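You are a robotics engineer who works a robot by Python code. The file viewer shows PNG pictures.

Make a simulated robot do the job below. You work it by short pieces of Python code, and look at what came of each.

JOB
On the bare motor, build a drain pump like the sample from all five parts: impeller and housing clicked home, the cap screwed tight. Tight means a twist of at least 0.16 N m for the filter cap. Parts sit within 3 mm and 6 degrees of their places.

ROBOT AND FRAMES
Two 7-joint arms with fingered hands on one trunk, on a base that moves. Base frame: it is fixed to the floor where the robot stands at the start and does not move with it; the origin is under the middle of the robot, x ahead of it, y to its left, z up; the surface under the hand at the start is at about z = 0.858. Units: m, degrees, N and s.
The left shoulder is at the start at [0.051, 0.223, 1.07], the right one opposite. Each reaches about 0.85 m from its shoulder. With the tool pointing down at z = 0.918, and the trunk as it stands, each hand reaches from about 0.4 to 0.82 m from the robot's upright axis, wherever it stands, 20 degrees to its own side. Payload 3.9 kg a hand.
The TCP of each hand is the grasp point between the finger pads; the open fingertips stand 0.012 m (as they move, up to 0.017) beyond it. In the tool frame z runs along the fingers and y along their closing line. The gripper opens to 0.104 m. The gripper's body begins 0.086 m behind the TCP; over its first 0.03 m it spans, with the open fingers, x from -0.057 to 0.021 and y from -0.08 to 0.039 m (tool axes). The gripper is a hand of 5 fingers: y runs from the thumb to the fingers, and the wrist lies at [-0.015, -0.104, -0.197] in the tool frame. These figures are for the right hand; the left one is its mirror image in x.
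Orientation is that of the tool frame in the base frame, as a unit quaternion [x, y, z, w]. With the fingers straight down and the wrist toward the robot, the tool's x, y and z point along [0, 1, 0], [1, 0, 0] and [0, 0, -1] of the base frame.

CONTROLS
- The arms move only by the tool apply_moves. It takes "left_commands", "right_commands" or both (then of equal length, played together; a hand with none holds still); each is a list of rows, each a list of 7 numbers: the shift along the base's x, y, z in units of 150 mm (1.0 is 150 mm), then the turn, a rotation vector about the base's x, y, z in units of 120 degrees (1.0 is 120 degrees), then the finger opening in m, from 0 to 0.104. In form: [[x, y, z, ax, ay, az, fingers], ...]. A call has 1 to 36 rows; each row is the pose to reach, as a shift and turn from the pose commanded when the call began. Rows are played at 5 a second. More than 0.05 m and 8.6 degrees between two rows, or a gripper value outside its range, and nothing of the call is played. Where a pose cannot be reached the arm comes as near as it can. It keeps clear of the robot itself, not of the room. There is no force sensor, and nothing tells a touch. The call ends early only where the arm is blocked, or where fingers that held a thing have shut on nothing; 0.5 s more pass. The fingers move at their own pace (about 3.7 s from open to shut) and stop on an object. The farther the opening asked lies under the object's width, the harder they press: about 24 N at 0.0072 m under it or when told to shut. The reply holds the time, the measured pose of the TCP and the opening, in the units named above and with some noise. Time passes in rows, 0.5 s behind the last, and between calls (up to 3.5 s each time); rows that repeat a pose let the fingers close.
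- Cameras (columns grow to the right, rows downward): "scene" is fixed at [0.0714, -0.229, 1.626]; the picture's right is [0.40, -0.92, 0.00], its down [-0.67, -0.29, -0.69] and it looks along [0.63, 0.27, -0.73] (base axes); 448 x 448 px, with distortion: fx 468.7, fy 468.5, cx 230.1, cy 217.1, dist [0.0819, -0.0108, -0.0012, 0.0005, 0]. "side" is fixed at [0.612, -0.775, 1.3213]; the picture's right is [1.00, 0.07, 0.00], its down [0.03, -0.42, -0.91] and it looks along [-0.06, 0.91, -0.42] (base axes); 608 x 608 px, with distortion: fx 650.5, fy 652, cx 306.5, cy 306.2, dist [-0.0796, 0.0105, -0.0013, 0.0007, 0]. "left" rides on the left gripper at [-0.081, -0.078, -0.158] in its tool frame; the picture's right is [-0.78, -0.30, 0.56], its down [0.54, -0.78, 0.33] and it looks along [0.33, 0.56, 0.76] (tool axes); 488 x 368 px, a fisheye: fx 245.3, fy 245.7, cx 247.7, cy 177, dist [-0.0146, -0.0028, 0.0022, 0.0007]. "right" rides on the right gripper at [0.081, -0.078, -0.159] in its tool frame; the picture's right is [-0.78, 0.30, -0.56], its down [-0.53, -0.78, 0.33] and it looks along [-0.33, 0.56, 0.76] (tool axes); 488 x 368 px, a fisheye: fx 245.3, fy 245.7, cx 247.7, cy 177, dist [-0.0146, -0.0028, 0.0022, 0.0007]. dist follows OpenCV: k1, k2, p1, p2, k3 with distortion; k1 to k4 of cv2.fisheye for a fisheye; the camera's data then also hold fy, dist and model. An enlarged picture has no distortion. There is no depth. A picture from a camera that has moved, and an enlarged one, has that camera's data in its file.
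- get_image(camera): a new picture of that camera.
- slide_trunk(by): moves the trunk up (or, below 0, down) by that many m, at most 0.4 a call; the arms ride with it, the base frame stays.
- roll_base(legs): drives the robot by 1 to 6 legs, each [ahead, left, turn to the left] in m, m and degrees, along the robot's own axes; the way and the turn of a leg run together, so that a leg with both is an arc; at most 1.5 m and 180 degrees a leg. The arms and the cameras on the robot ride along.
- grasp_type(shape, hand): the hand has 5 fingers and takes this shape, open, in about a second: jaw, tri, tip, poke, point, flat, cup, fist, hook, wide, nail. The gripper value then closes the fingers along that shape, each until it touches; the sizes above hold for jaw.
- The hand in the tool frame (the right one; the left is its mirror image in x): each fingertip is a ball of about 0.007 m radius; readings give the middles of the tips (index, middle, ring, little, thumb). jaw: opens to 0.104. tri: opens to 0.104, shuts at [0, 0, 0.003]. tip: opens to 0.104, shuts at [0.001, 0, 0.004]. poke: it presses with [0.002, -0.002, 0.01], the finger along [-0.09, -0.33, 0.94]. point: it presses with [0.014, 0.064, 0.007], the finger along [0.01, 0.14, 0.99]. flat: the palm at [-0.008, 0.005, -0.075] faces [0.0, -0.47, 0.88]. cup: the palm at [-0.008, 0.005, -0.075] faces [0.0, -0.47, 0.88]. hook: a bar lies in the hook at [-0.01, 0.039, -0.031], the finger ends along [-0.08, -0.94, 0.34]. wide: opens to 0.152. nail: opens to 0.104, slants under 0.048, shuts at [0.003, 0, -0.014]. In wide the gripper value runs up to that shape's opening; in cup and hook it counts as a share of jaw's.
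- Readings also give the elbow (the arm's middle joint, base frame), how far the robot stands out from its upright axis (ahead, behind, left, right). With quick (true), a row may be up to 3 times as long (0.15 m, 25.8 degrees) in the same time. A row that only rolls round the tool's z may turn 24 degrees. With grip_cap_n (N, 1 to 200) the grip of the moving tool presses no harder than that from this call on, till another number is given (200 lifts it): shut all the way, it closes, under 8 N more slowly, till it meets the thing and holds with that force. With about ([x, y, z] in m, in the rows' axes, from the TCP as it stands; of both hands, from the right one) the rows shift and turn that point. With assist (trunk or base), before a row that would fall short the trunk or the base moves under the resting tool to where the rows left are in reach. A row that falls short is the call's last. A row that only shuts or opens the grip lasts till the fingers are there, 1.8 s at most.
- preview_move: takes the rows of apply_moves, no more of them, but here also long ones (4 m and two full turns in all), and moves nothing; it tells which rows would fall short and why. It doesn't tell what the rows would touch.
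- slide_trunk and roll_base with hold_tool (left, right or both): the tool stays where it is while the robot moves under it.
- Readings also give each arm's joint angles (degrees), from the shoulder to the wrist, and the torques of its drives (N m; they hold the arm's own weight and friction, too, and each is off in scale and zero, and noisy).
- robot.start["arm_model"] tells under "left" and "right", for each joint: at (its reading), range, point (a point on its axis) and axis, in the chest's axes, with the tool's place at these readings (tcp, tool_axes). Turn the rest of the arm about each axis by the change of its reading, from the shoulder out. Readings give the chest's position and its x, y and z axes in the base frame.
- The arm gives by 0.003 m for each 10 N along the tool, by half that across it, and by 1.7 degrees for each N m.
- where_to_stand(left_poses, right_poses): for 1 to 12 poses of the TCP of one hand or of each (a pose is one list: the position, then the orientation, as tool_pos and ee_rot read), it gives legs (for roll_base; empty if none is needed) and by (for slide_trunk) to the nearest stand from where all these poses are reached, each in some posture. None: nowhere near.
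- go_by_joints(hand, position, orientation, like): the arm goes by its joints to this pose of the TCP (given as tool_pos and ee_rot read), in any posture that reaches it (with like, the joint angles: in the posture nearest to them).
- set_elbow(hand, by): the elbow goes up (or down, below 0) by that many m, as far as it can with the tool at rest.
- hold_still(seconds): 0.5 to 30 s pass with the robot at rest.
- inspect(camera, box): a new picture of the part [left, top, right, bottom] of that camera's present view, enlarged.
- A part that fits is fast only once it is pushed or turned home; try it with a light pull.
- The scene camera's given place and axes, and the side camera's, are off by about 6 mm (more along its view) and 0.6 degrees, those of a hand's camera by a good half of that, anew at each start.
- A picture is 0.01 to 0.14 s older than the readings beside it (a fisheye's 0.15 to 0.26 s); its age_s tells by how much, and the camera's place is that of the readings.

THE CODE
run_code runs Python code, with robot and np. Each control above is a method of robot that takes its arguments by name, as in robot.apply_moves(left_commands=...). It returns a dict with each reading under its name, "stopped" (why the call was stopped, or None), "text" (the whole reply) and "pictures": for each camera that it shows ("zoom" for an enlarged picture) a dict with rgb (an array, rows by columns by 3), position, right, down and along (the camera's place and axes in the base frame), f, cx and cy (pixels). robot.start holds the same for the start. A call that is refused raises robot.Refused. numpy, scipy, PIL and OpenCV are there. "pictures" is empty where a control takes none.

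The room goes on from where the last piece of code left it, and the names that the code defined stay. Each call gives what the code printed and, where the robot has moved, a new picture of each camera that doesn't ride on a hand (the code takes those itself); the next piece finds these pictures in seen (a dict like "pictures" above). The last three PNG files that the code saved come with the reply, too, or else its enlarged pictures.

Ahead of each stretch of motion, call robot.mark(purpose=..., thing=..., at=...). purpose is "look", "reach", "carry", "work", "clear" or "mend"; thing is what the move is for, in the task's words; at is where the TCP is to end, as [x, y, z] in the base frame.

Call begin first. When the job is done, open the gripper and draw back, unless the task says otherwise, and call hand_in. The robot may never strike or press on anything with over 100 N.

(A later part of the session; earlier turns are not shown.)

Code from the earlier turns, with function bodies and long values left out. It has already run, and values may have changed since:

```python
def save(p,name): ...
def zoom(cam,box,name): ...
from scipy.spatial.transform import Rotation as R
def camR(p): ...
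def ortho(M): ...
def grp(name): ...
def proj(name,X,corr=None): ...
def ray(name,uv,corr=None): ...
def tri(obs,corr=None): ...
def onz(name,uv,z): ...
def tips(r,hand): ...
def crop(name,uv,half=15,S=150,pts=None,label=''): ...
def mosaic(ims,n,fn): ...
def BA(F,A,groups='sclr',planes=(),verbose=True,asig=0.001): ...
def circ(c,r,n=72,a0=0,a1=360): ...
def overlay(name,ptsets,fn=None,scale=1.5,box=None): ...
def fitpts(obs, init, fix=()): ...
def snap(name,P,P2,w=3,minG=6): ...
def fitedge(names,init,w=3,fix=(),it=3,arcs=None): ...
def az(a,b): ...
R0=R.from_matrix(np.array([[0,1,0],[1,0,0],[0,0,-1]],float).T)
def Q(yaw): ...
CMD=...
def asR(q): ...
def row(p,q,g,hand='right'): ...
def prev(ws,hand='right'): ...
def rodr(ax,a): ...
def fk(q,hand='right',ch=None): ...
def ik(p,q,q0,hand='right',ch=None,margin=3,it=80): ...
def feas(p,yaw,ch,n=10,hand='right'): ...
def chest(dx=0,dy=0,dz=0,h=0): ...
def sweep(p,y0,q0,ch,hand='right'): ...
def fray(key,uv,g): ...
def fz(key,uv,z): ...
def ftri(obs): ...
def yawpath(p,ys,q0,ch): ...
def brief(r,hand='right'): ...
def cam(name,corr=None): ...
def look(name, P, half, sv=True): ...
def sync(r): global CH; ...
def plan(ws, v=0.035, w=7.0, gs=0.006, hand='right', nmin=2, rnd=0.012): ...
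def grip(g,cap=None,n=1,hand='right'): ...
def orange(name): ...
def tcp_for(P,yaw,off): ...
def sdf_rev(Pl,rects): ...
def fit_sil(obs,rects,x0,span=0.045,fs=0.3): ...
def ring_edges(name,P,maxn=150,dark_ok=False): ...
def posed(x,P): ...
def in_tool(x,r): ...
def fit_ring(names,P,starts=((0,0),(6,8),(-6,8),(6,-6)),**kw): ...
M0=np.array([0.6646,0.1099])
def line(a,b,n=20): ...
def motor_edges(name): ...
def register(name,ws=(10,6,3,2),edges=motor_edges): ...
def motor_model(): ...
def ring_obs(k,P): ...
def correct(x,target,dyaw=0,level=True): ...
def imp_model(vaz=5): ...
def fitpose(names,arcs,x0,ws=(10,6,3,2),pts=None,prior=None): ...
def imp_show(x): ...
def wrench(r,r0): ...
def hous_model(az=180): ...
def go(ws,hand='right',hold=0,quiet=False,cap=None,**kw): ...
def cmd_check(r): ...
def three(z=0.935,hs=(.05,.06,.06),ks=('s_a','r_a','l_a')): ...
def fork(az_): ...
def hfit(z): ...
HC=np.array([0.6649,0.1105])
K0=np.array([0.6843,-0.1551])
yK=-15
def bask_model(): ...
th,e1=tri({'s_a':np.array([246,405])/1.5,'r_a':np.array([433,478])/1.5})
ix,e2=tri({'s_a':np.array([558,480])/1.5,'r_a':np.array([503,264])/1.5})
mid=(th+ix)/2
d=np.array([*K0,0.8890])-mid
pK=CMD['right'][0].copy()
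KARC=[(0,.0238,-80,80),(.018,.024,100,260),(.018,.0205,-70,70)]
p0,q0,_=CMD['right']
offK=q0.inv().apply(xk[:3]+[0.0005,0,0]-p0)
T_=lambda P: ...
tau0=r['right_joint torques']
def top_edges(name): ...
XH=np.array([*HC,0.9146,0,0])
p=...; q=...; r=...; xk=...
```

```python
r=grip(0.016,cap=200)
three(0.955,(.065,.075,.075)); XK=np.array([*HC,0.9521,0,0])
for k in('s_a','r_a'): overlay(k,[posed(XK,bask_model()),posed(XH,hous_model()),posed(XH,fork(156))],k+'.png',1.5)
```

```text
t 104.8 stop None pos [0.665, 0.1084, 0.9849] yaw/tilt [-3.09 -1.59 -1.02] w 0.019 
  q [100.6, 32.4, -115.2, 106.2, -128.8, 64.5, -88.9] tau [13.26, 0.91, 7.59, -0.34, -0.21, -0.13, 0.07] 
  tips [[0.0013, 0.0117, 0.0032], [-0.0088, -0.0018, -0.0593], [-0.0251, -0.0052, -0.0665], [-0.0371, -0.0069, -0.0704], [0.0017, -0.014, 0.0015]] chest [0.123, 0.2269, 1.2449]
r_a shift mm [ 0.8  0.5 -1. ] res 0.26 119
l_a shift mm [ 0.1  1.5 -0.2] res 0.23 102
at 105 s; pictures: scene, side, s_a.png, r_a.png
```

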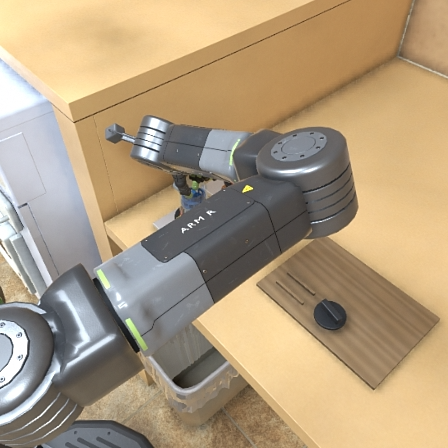

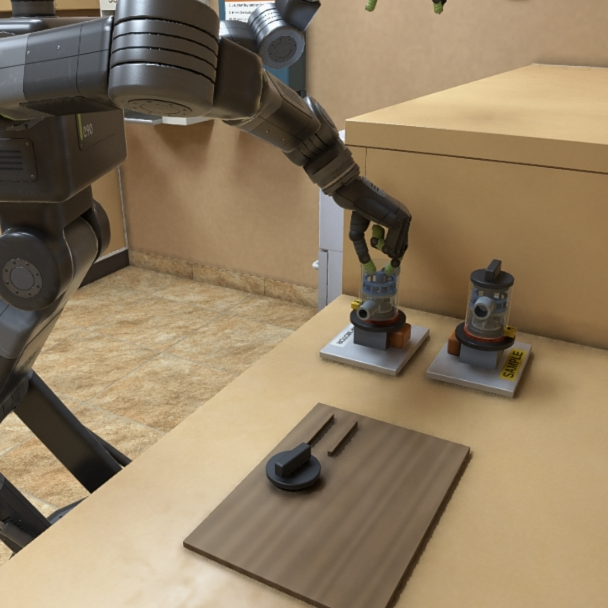

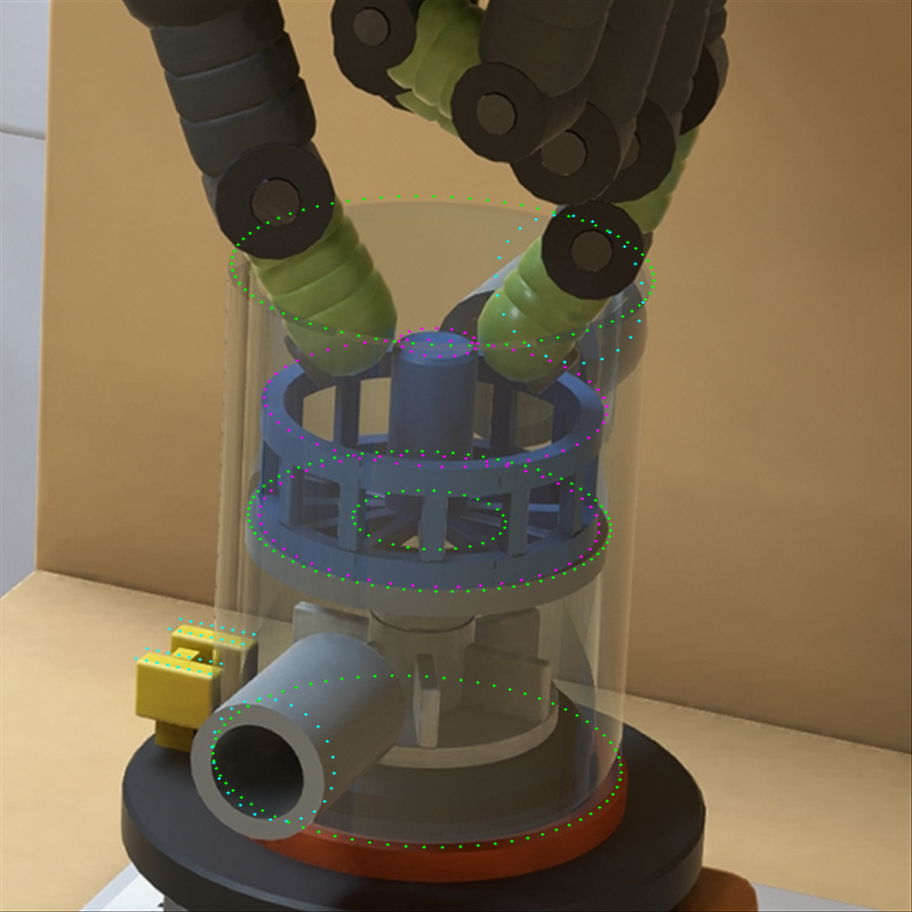

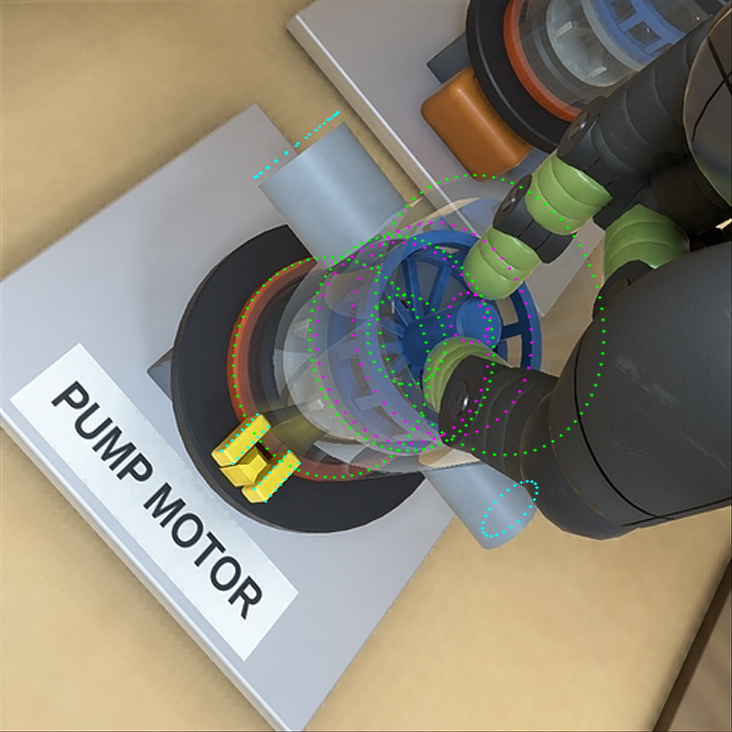

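```python
C0=np.array([0.5644,-0.2155]); yC=-36
for y0 in (70,55,45): print(y0,prev([([*C0,0.96],yC,.03),([*C0,0.895],yC,.03),([*C0,0.96],yC,.03),([*HC,1.04],y0,.03)]+[([*HC,1.01],y,.03) for y in range(y0,y0-196,-15)])['text'].split('\n')[0])
robot.mark(purpose='clear',thing='filter basket',at=[0.66,0.085,1.035])
p0,q0,_=CMD['right']
r=go([(p0+[0,0,0.03],q0,0.016,0.01),([0.66,0.085,1.035],-6,0.022,0.02)],quiet=True)
robot.mark(purpose='reach',thing='filter cap',at=[0.5644,-0.2155,0.8945])
r=robot.grasp_type(shape='tri',hand='right'); CMD['right'][2]=r['right_grip_width']
pC=C0+[0.0018,-0.0008]
r=go([([0.635,0.0,1.02],-15,0.075),([*pC,0.95],yC,0.032),([*pC,0.918],yC,0.03,0.012)],gs=0.0058)
print(np.round(tips(r,'right'),4))
def cap_model(a=54):
    u=np.array([np.cos(np.radians(a)),np.sin(np.radians(a)),0]); v=np.array([-u[1],u[0],0]); P=[circ([0,0,0],.0245,48),circ([0,0,.0095],.03,60),circ([0,0,.015],.03,60)]
    for z in(.0157,.031):
        for s in(-1,1): P+= [np.linspace(-u*.026,u*.026,16)+s*v*.007+[0,0,z],np.linspace(-v*.007,v*.007,5)+s*u*.026+[0,0,z]]
    return np.vstack(P)
look('s_a',[*C0,0.9],0.055,False); look('r_a',[*C0,0.895],0.055,False)
for k in('s_a','r_a'): overlay(k,[cap_model()+[*C0,0.866],tips(r,'right')],k+'.png',1.5)
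```

```text
70 right hand would fall short: row 4, 5, 6 (row 4: joint 7 at its end (1 is at the shoulder); short by 0.09 m and 27.0 degrees; another posture of the arm reaches the last pose; with assist the robot looks for a place from which the rows are in reach)
55 right hand would fall short: row 4, 5 (row 4: joint 7 at its end (1 is at the shoulder); short by 0.032 m and 8.0 degrees; another posture of the arm reaches the last pose; with assist the robot looks for a place from which the rows are in reach)
45 every row is in reach
t 111.7 stop None pos [0.5666, -0.2166, 0.9161] yaw/tilt [-35.9    0.05  -0.15] w 0.0292 
  q [98.2, 78.0, -124.7, 113.6, -141.8, 60.2, -87.0] tau [8.23, -1.51, 8.11, 0.65, -0.49, 0.03, 0.16] 
  tips [[0.0076, 0.0223, 0.0034], [-0.0087, 0.0225, 0.0037], [-0.0253, -0.0073, -0.055], [-0.0368, -0.0084, -0.0623], [0.0, -0.0208, 0.0034]] chest [0.1217, 0.2255, 1.2463]
  err mm [ 0.4 -0.3 -1.9] rows 16
[[ 0.5891 -0.2235  0.9127]
 [ 0.5797 -0.2368  0.9124]
 [ 0.5459 -0.2327  0.9712]
 [ 0.5383 -0.2413  0.9785]
 [ 0.5497 -0.2044  0.9127]]
at 112 s; pictures: scene, side, s_a.png, r_a.png
```

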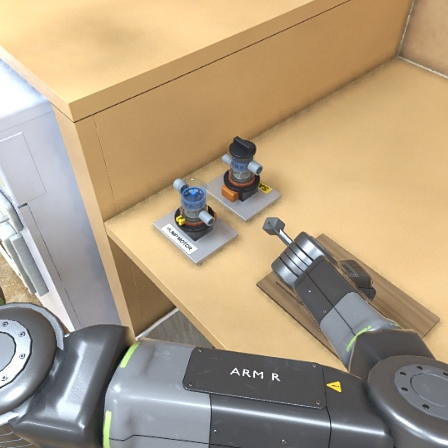

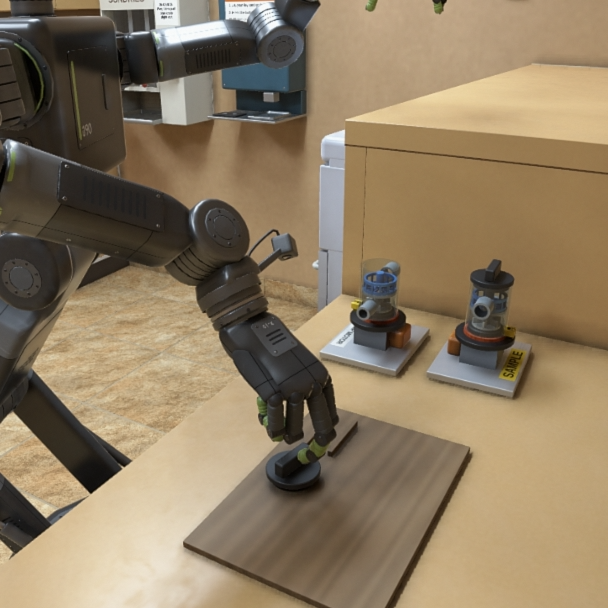

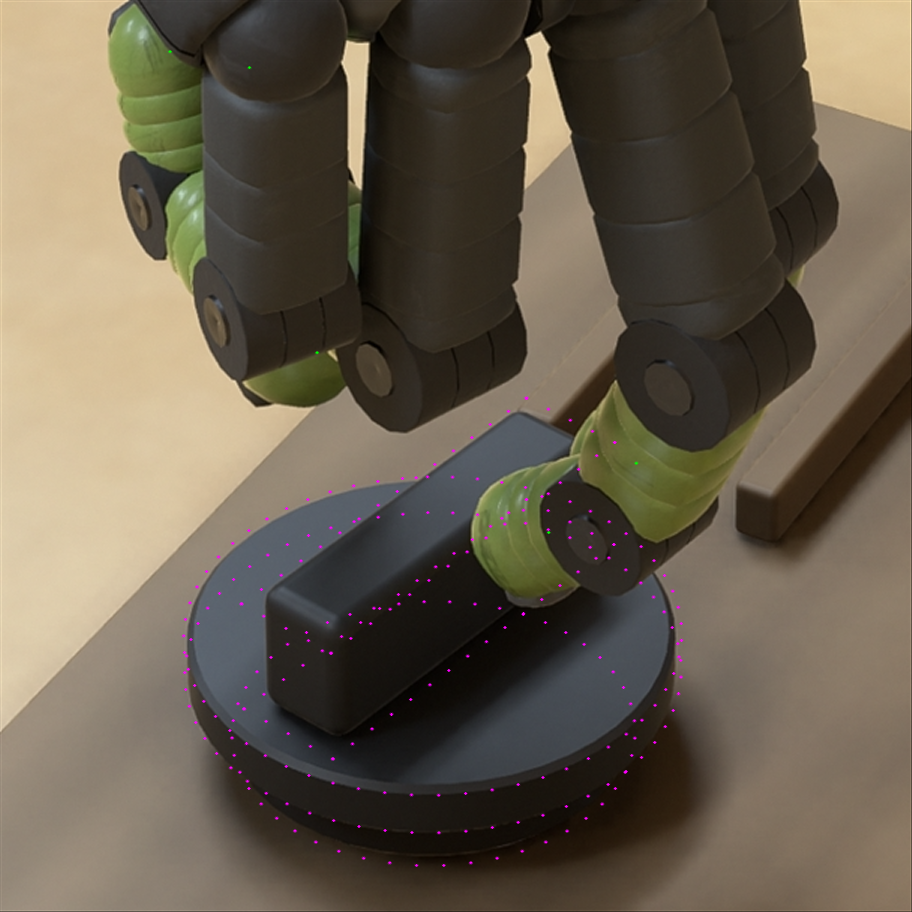

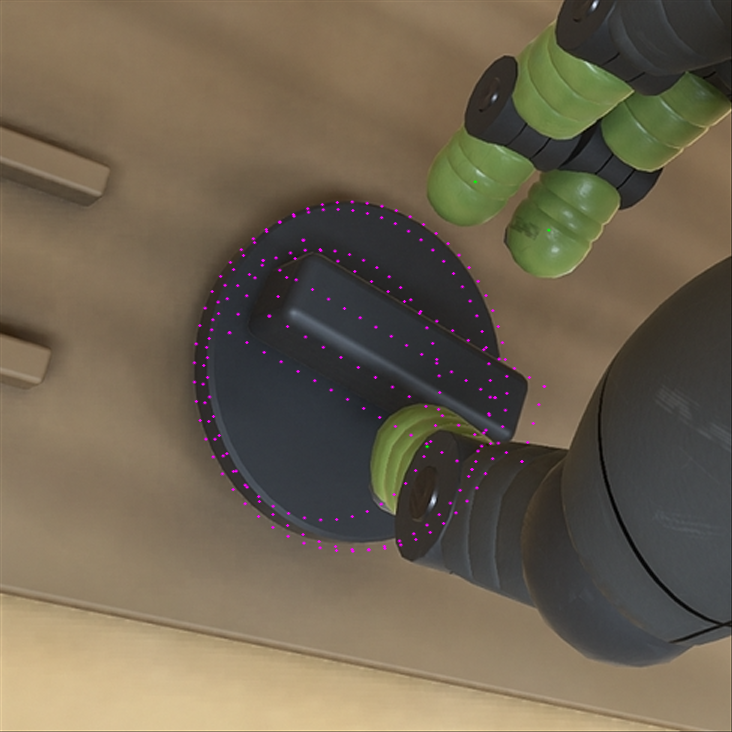

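```python
def cap_model(a=54):
    u=np.array([np.cos(np.radians(a)),np.sin(np.radians(a)),0]); v=np.array([-u[1],u[0],0]); P=[circ([0,0,0],.0228,40),circ([0,0,.010],.0294,50),circ([0,0,.015],.0294,50)]
    for z in(.0315,):
        for s in(-1,1): P+= [np.linspace(-u*.0235,u*.0235,16)+s*v*.0058+[0,0,z],np.linspace(-v*.0058,v*.0058,5)+s*u*.0235+[0,0,z]]
    return np.vstack(P)
th,e1=tri({'s_a':np.array([300,345])/1.5,'r_a':np.array([424,458])/1.5}); md,e2=tri({'s_a':np.array([530,540])/1.5,'r_a':np.array([546,236])/1.5})
ix=onz('r_a',np.array([467,187])/1.5,md[2]); mid=(th+(md+ix)/2)/2; print(th,e1,md,e2,ix,mid)
p0,q0,_=CMD['right']; d=np.array([*C0,0.8912])-mid; print(d)
assert np.linalg.norm(d[:2])<0.005
r=go([(p0+[d[0],d[1],-0.006],q0,0.03,0.006),(p0+d,q0,0.027,0.007)])
r=grip(0.0,cap=16,n=2)
pC=CMD['right'][0].copy()
robot.mark(purpose='carry',thing='filter cap',at=[0.666,0.110,1.012])
r=go([(pC+[0,0,0.02],q0,0.0,0.006)])
look('s_a',[*C0,0.905],0.05,False); look('r_a',[*C0,0.905],0.05,False)
CARC=[(.010,.0293,-80,80),(.0152,.0291,100,260),(0,.0228,-40,40)]
xc=fitpose(('s_a','r_a'),{'s_a':CARC,'r_a':CARC[:2]},[*C0,0.886,0,0],ws=(7,4,3,2))
for k in('s_a','r_a'): overlay(k,[posed(xc,cap_model())],k+'.png',1.4)
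```

```text
[ 0.54792959 -0.20343495  0.91292875] [np.float64(0.3), np.float64(0.3)] [ 0.5782365  -0.23694641  0.91138213] [np.float64(0.6), np.float64(0.6)] [ 0.58856605 -0.22266413  0.91138213] [ 0.56566543 -0.21662011  0.91215544]
[-0.00126543  0.00112011 -0.02095544]
t 113.1 stop None pos [0.564, -0.2135, 0.8953] yaw/tilt [-35.9   -0.    -0.26] w 0.0282 
  q [95.1, 76.3, -125.3, 112.4, -144.7, 58.5, -83.4] tau [7.88, -0.55, 7.93, 0.5, -0.56, -0.03, 0.14] 
  tips [[0.0086, 0.0218, 0.0039], [-0.0087, 0.0201, 0.0042], [-0.0253, -0.0073, -0.055], [-0.0368, -0.0084, -0.0623], [0.0, -0.0208, 0.0034]] chest [0.1217, 0.2255, 1.2463]
  err mm [-0.9  1.7 -1.7] rows 5
t 115.0 stop None pos [0.5642, -0.2136, 0.8957] yaw/tilt [-35.9  -0.1  -0.2] w 0.0046 
  q [95.1, 76.4, -125.3, 112.4, -144.8, 58.5, -83.4] tau [7.73, -0.58, 7.68, 0.5, -0.56, 0.04, 0.2] 
  tips [[0.0102, 0.007, 0.005], [-0.0092, 0.0099, 0.0035], [-0.0249, -0.0068, -0.0627], [-0.036, -0.0072, -0.069], [-0.0003, -0.0137, 0.0029]] chest [0.1217, 0.2255, 1.2463]
t 116.4 stop None pos [0.5639, -0.215, 0.9163] yaw/tilt [-35.9  -0.1  -0.2] w 0.0047 
  q [97.4, 78.3, -123.8, 114.2, -142.1, 60.6, -87.0] tau [7.91, -0.85, 8.38, 0.24, -0.58, 0.0, 0.18] 
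  tips [[0.0084, 0.0077, 0.0044], [-0.0092, 0.0099, 0.0035], [-0.0252, -0.0045, -0.065], [-0.0374, -0.0067, -0.0713], [-0.0003, -0.0137, 0.0029]] chest [0.1217, 0.2255, 1.2463]
  err mm [-1.   0.2 -0.7] rows 5
pose [ 0.5654 -0.2151  0.8856 -0.385  -5.8552] off mm [ -99.2 -325. ] res px 0.46 47
at 116 s; pictures: scene, side, s_a.png, r_a.png
```

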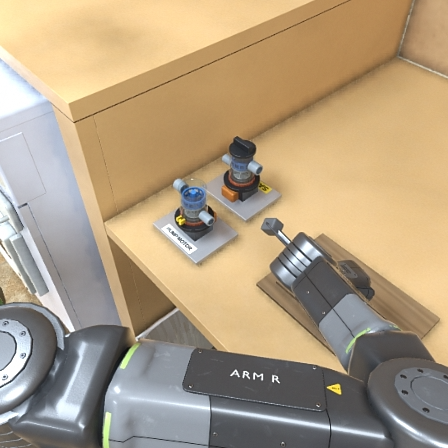

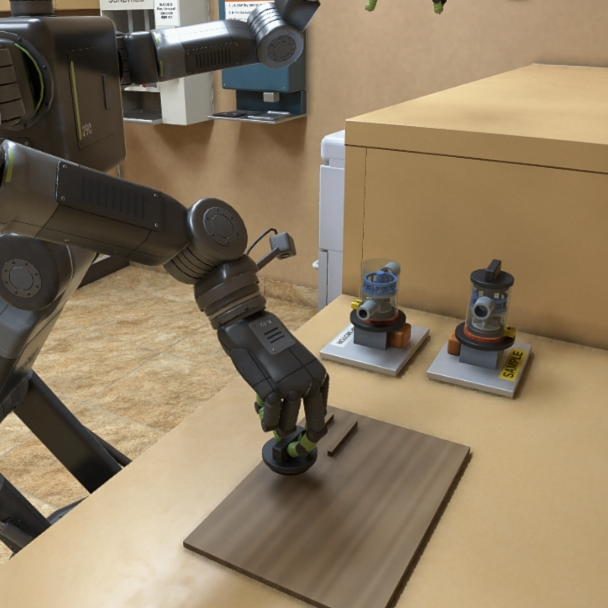

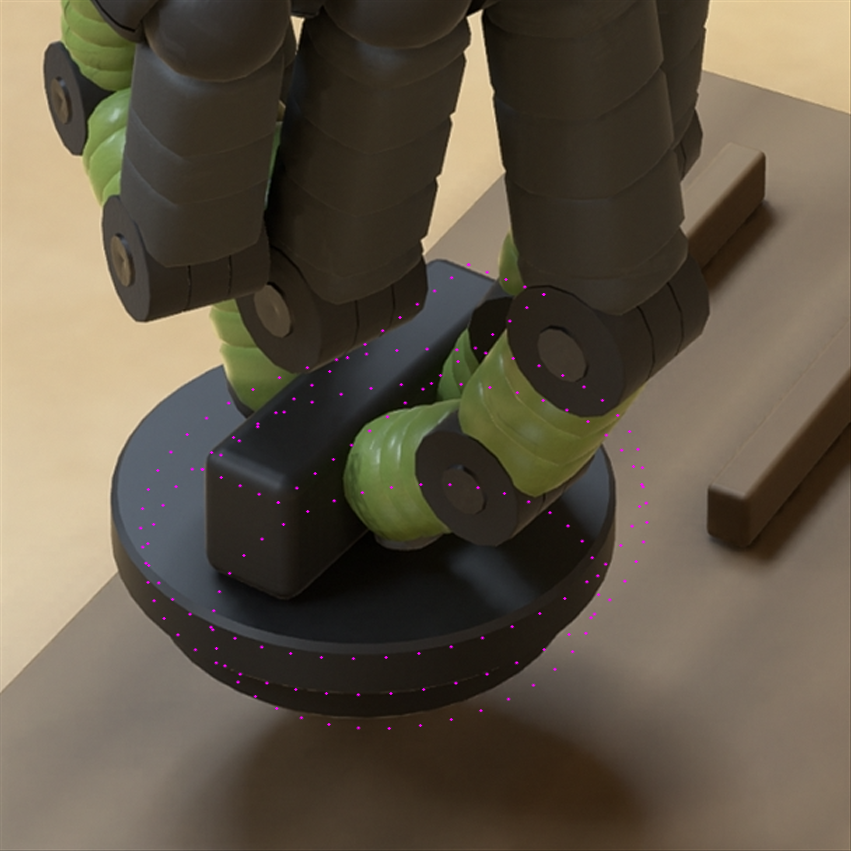

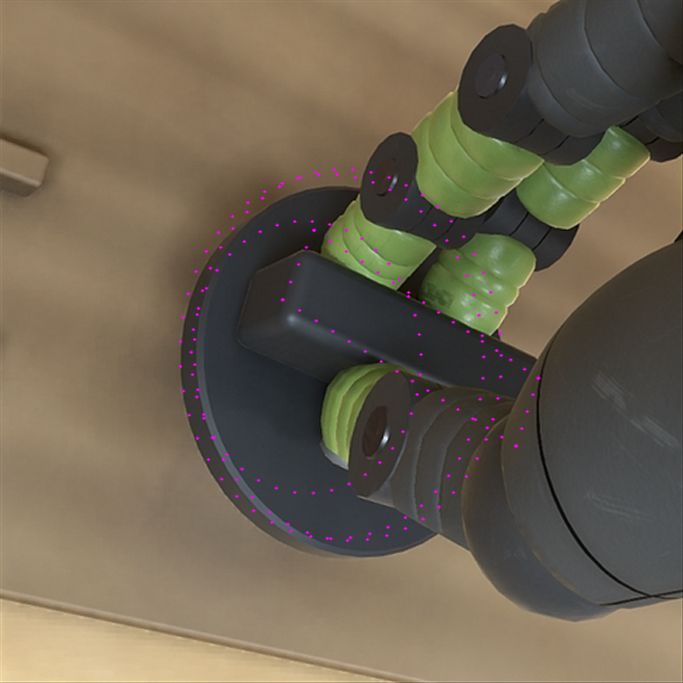

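```python
xc=fitpose(('s_a','r_a'),{'s_a':CARC,'r_a':CARC[:2]},[0.5614,-0.2135,0.886,0,0],ws=(7,4,3,2),prior=1)
overlay('s_a',[posed(xc,cap_model(61))],'o0.png',1)
p0,q0,_=CMD['right']; offC=q0.inv().apply(xc[:3]-p0); print(offC)
assert np.abs(xc[3:]).max()<4
Y0=42; T_=lambda P: tcp_for(P,Y0,offC)
r=go([(p0+[0.003,0.012,0.025],yC+2,0.0,0.018),(T_([HC[0]-0.02,HC[1]-0.085,1.006]),24,0.0,0.03),(T_([*HC,1.006]),Y0,0.0,0.022),(T_([*HC,0.995]),Y0,0.0,0.006)])
tau0=r['right_joint torques']
three(0.975,(.07,.1,.1))
xc=fitpose(('s_a','r_a','l_a'),{'s_a':CARC,'r_a':CARC[:2],'l_a':CARC[:2]},[*HC,0.995,0,0],ws=(12,8,5,3,2),prior=1)
for k in('s_a','r_a','l_a'): overlay(k,[posed(xc,cap_model(Y0+97)),posed(XH,hous_model())],k+'.png',1.5)
```

```text
pose [ 0.5611 -0.2141  0.8866  0.2603  1.211 ] off mm [-103.5 -324. ] res px 0.3 87
[-0.00137087 -0.00378292  0.03048406]
t 121.0 stop None pos [0.6647, 0.1153, 1.0234] yaw/tilt [42.1  -0.47 -0.08] w 0.0049 
  q [102.7, 41.1, -111.2, 100.1, -96.5, 40.0, -158.5] tau [14.18, 0.41, 8.6, -0.61, -0.1, -0.88, 0.16] 
  tips [[0.009, 0.008, 0.0041], [-0.0091, 0.009, 0.0039], [-0.0252, -0.0039, -0.0646], [-0.0374, -0.0067, -0.0713], [-0.0003, -0.0137, 0.0029]] chest [0.1234, 0.2281, 1.2451]
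  err mm [-2.1  1.2 -2.1] rows 18
r_a shift mm [1.6 2.7 0.3] res 0.23 126
l_a shift mm [ 0.1  1.2 -0.4] res 0.15 97
pose [ 0.6644  0.1137  0.9934 -0.6674  0.5467] off mm [-0.2  3.8] res px 0.35 137
at 121 s; pictures: scene, side, s_a.png, r_a.png, l_a.png
```

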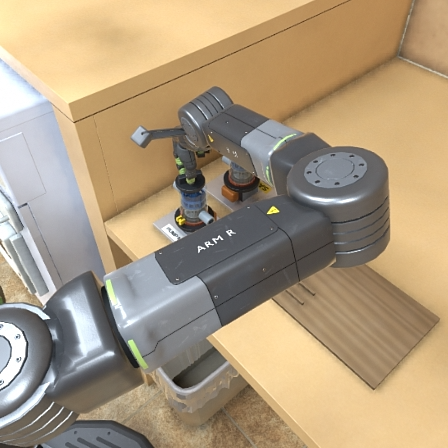

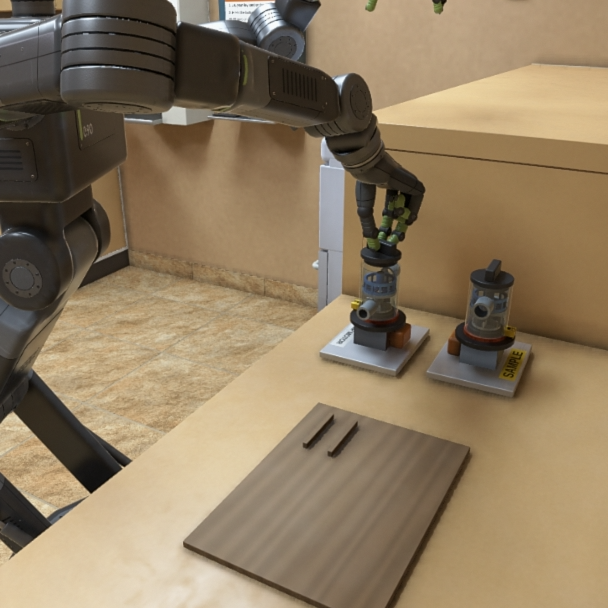

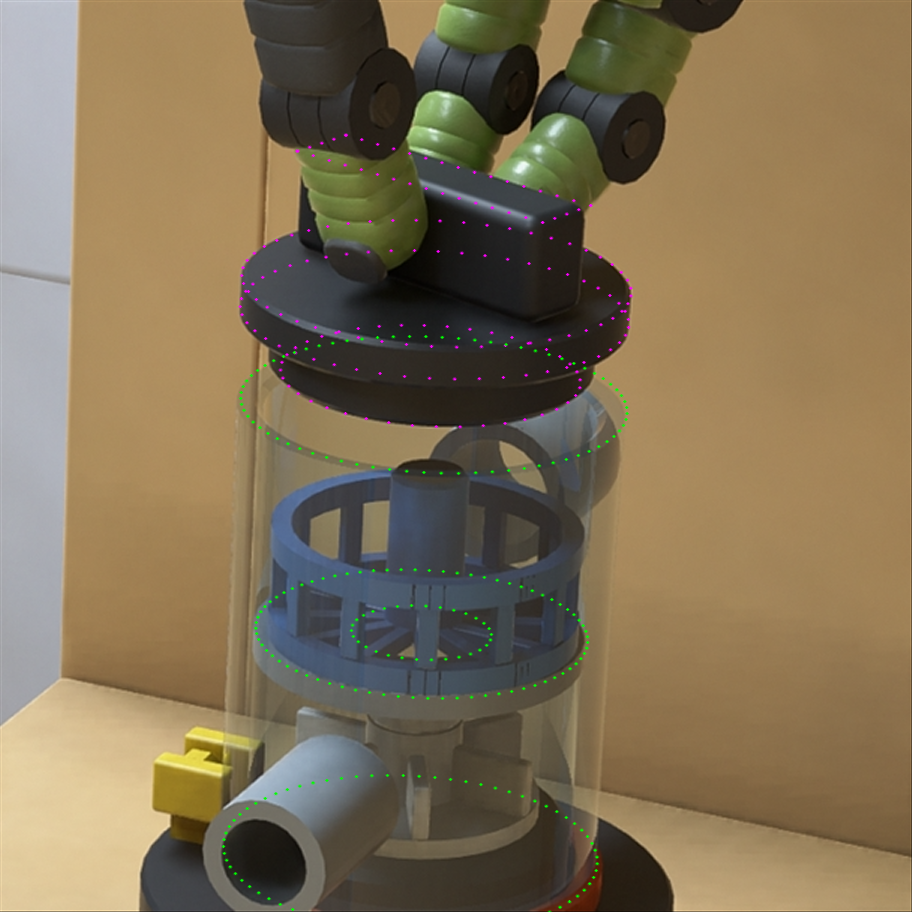

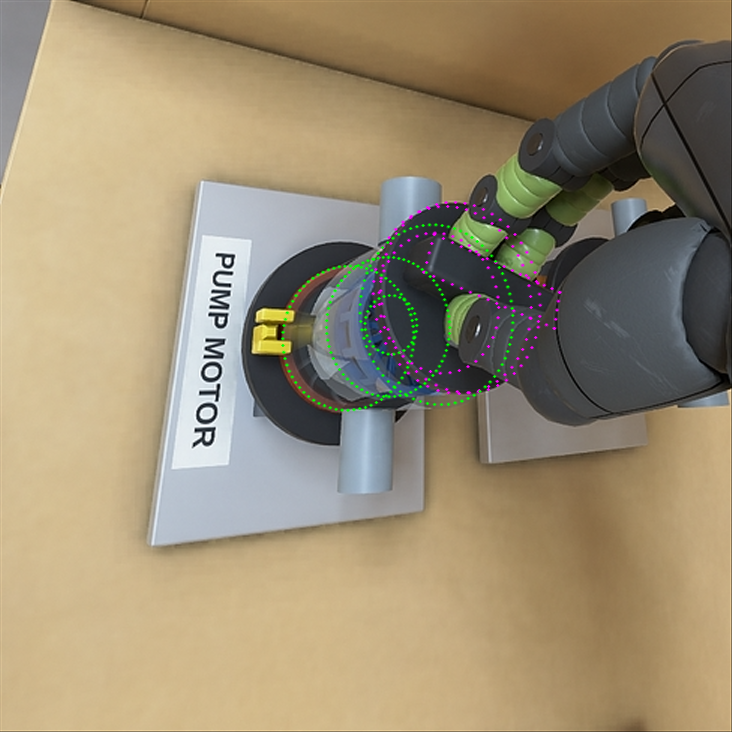

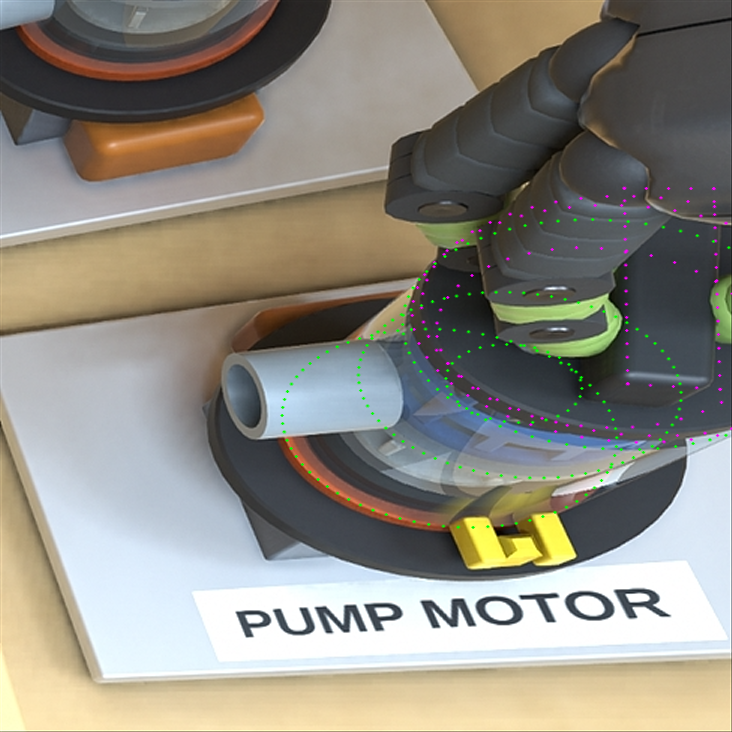

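```python
CA={'s_a':CARC,'r_a':CARC[:2],'l_a':CARC[:2],'c_a':CARC[:2]}
def cfit(z,ws=(7,4,3,2),xy=None,show=True,bar=None):
    three(0.975,(.07,.1,.11)); look('c_a',[*M0,0.985],0.07,False)
    x=fitpose(('s_a','r_a','l_a','c_a'),CA,[*(HC if xy is None else xy),z,0,0],ws=ws,prior=1); print('   rel HC',np.round(1000*(x[:2]-HC),1))
    if show:
        a=bar if bar is not None else (CMD['right'][1]*R0.inv()).as_euler('zyx',degrees=True)[0]+97
        for k in('s_a','r_a','c_a'): overlay(k,[posed(x,cap_model(a)),circ([*HC,0.990],.0293)],k+'.png',1.4)
    return x
xc=cfit(0.9934,xy=xc[:2],show=False)
p,q=correct(xc,[HC[0],HC[1]+0.0004,0.9925],level=False)
r=go([(p,q,0.0,0.002),(p+[0,0,-0.006],q,0.0,0.002)]); print(wrench(r,tau0))
xc=cfit(0.987)
```

```text
r_a shift mm [1.6 2.7 0.3] res 0.23 127
l_a shift mm [-0.2  1.4 -0.1] res 0.22 98
pose [0.6644 0.114  0.993  1.8839 0.4295] off mm [-0.2  4.1] res px 0.43 176
   rel HC [-0.5  3.5]
t 122.5 stop None pos [0.6655, 0.1107, 1.0179] yaw/tilt [42.1  -0.41  0.07] w 0.0049 
  q [101.9, 41.5, -111.3, 99.6, -96.5, 39.5, -159.3] tau [14.22, -0.44, 8.98, -1.78, 0.01, -0.82, 0.09] 
  tips [[0.009, 0.008, 0.0041], [-0.0091, 0.009, 0.0039], [-0.0252, -0.0039, -0.0646], [-0.0374, -0.0067, -0.0713], [-0.0003, -0.0137, 0.0029]] chest [0.1233, 0.2281, 1.2451]
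  err mm [-1.8 -0.3 -1.1] rows 6
[ 0.9  0.4 -0.4]
r_a shift mm [1.  2.2 1. ] res 0.21 125
l_a shift mm [ 0.   1.5 -0.2] res 0.22 96
pose [0.6648 0.1094 0.9872 0.7998 1.0762] off mm [ 0.2 -0.5] res px 0.56 206
   rel HC [-0.1 -1.1]
at 123 s; pictures: scene, side, s_a.png, r_a.png, c_a.png
```

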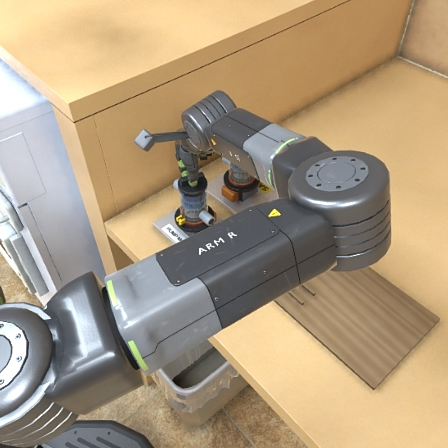

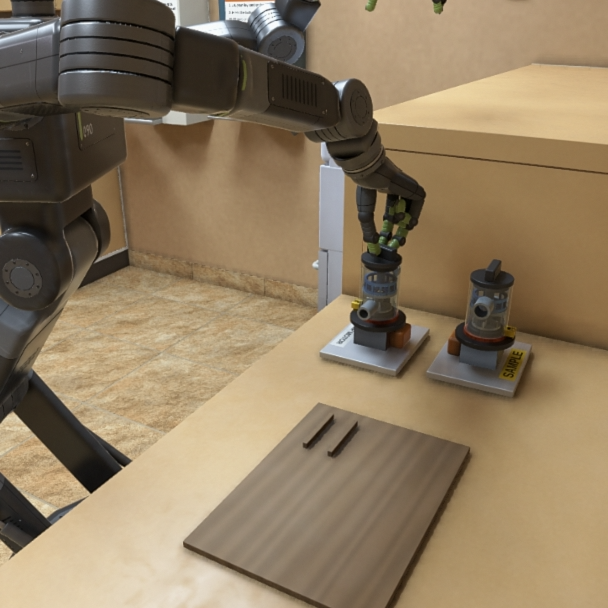

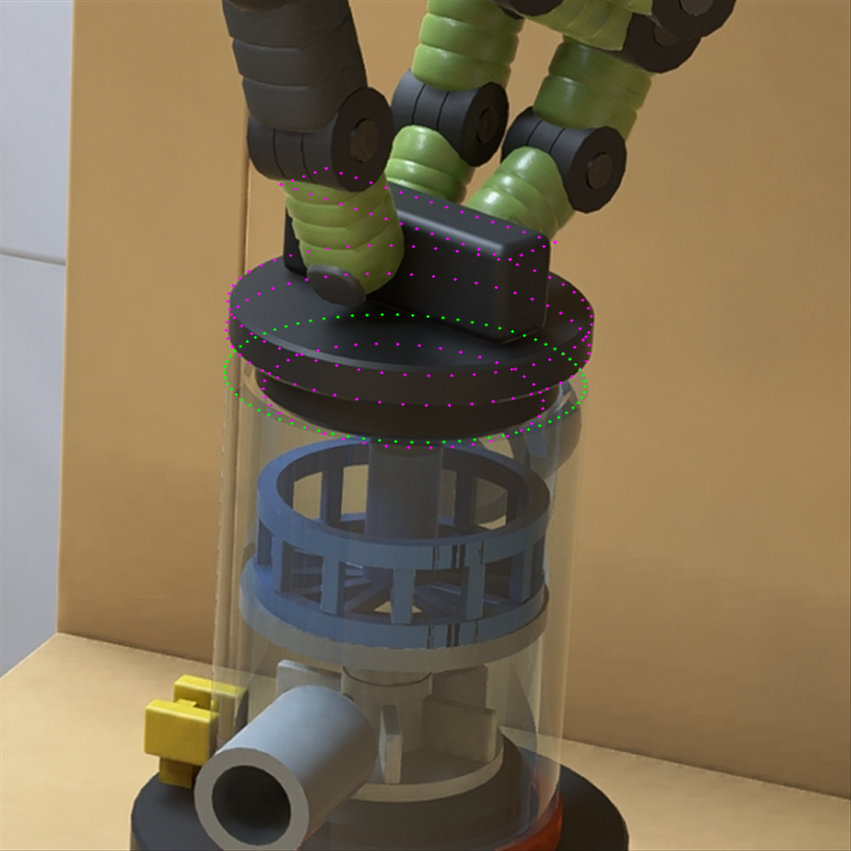

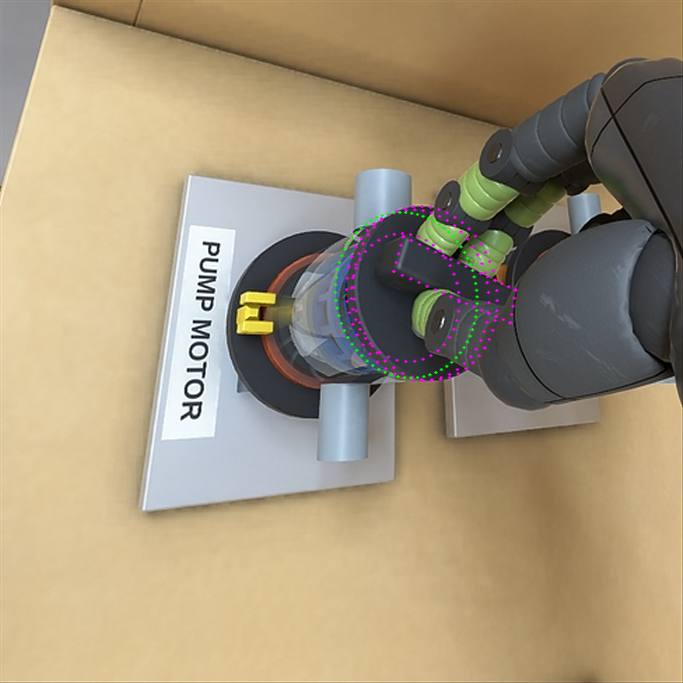

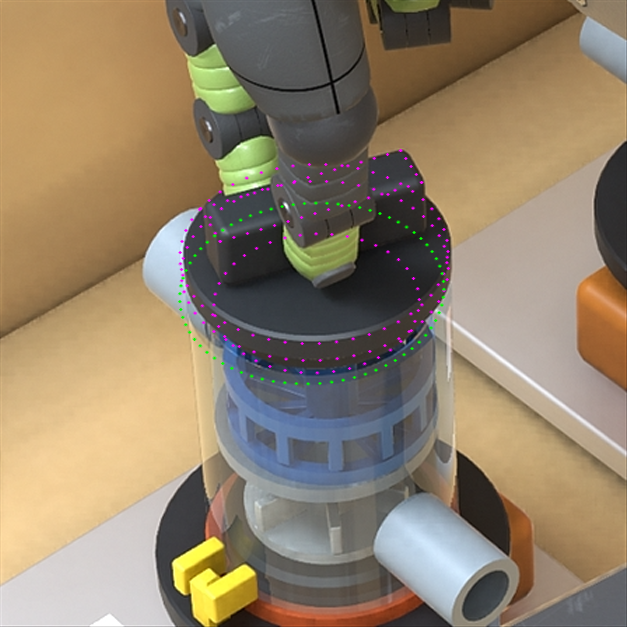

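```python
p0,q0,_=CMD['right']
r=go([(p0+[0,0.0007,-0.0065],q0,0.0,0.002)]); print(wrench(r,tau0))
xc=cfit(0.982,ws=(10,7,4,3,2))
```

```text
t 123.9 stop None pos [0.6652, 0.1114, 1.0157] yaw/tilt [ 4.21e+01 -5.10e-01  2.00e-02] w 0.0052 
  q [101.6, 41.3, -111.3, 99.6, -97.2, 39.1, -158.9] tau [12.13, -0.1, 6.82, -0.68, -0.2, -0.33, 0.17] 
  tips [[0.009, 0.008, 0.0041], [-0.0074, 0.0084, 0.0044], [-0.0252, -0.0039, -0.0646], [-0.0374, -0.0067, -0.0713], [-0.0003, -0.0137, 0.0029]] chest [0.1213, 0.2275, 1.2459]
  err mm [-2.1 -0.3  3.2] rows 5
[ 0.6 -0.  -4.6]
r_a shift mm [ 2.   2.3 -1. ] res 0.25 127
l_a shift mm [-0.2  1.5  0.1] res 0.21 98
pose [ 0.666   0.1105  0.9841  1.5411 -3.0139] off mm [1.4 0.6] res px 0.65 166
   rel HC [1.1 0. ]
at 124 s; pictures: scene, side, s_a.png, r_a.png, c_a.png
```

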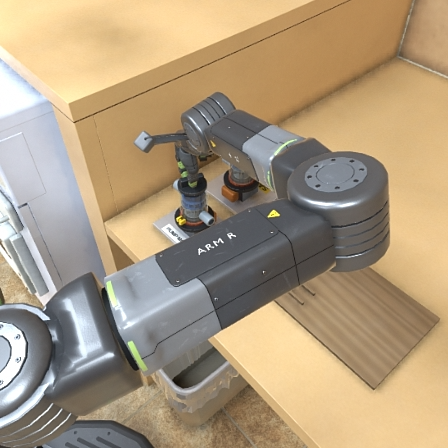

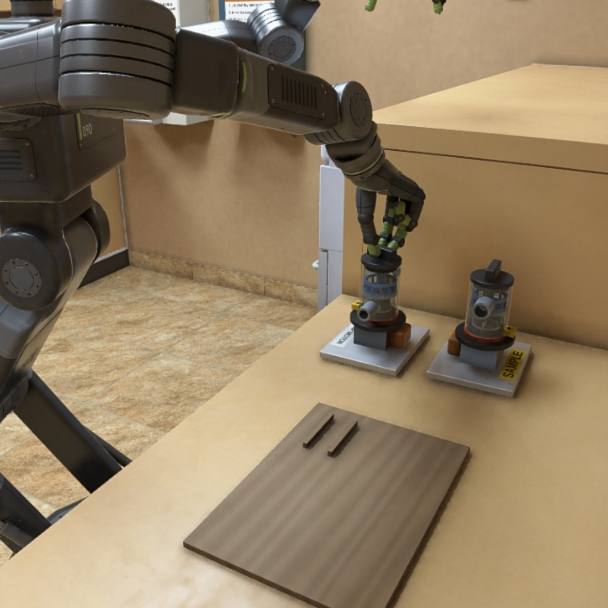

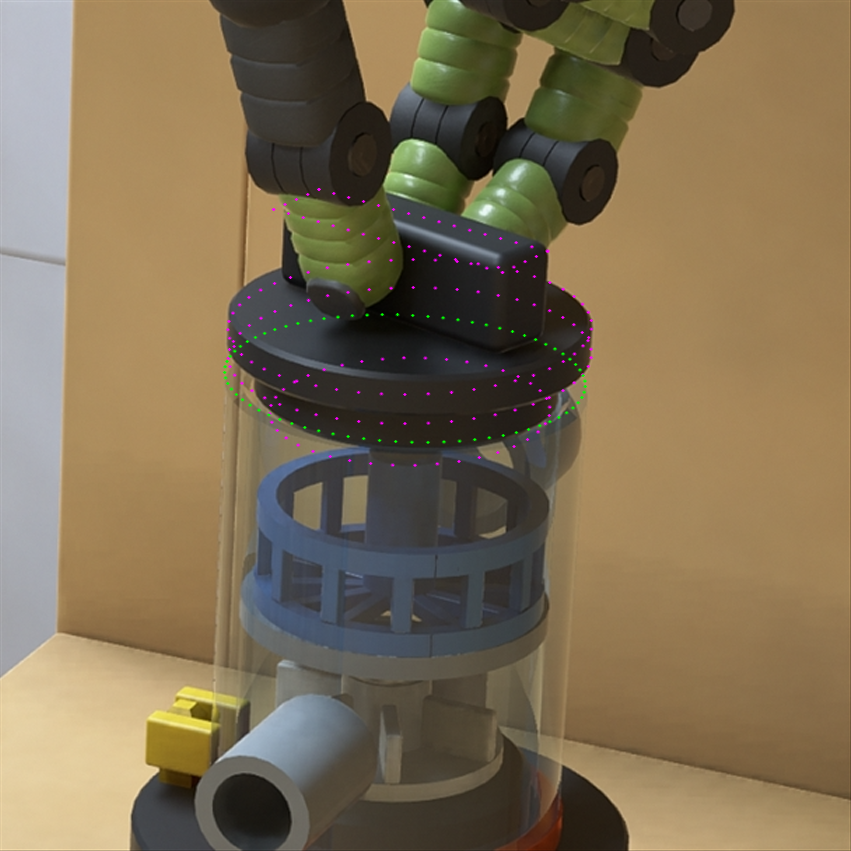

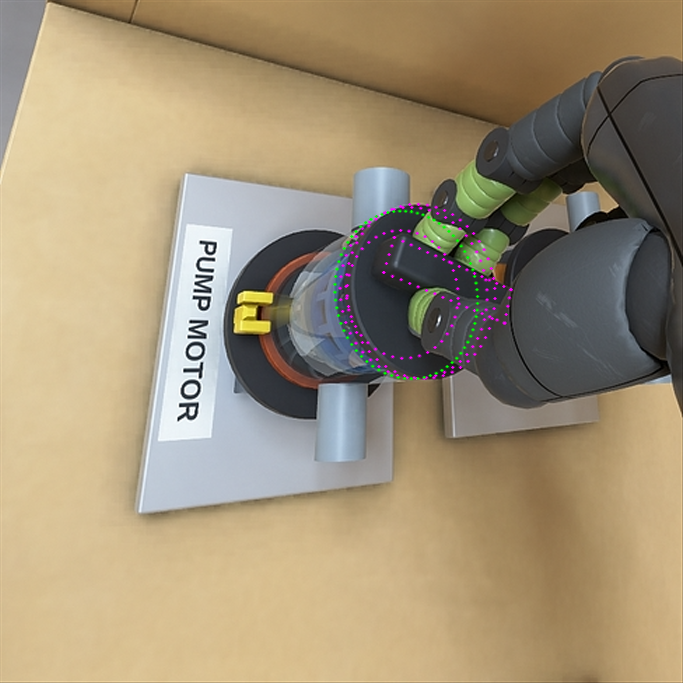

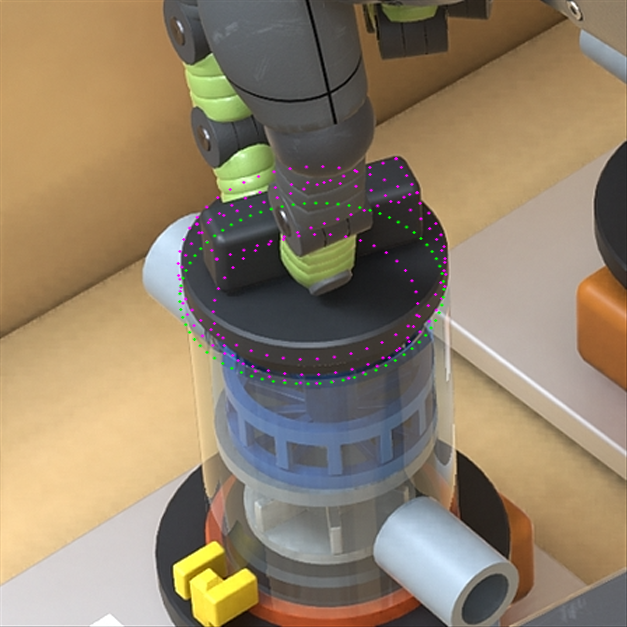

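```python
def yaw_now(): return float((CMD['right'][1]*R0.inv()).as_euler('zyx',degrees=True)[0])
def turn(dyaw,off,dz=0,dxy=(0,0),g=0.0,w=8,**kw):
    p0,q0,_=CMD['right']; c=p0+q0.apply(off); n=max(1,int(round(abs(dyaw)/15))); ws=[]
    for i in range(1,n+1):
        s=i/n; q=R.from_euler('z',dyaw*s,degrees=True)*q0; ws.append((c+s*np.array([*dxy,dz])-q.apply(off),q,g))
    return go(ws,w=w,**kw)
OFF=np.array([-0.001,-0.003,0])
robot.mark(purpose='work',thing='filter cap',at=[0.664,0.107,1.012])
r=turn(-105,OFF,dz=-0.0005,cap=20)
xc=cfit(0.984,ws=(5,3,2))
```

```text
t 127.2 stop None pos [0.6681, 0.109, 1.0144] yaw/tilt [-62.71  -0.11  -0.45] w 0.0051 
  q [97.8, 16.4, -106.5, 87.1, -109.7, 101.4, -48.3] tau [12.42, 0.51, 6.21, -0.6, 0.45, 0.39, 0.1] 
  tips [[0.0079, 0.0076, 0.0034], [-0.0078, 0.0097, 0.0038], [-0.0252, -0.0039, -0.0646], [-0.0374, -0.0067, -0.0713], [-0.001, -0.0141, 0.003]] chest [0.1232, 0.2274, 1.2456]
  err mm [0.1 2.3 2.4] rows 15
r_a shift mm [-0.3  0.4 -0.8] res 0.35 103
l_a shift mm [ 0.4 -0.6 -0.3] res 0.21 95
pose [ 0.665   0.1102  0.9845  1.8894 -0.2074] off mm [0.4 0.3] res px 0.44 172
   rel HC [ 0.1 -0.3]
at 127 s; pictures: scene, side, s_a.png, r_a.png, c_a.png
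```

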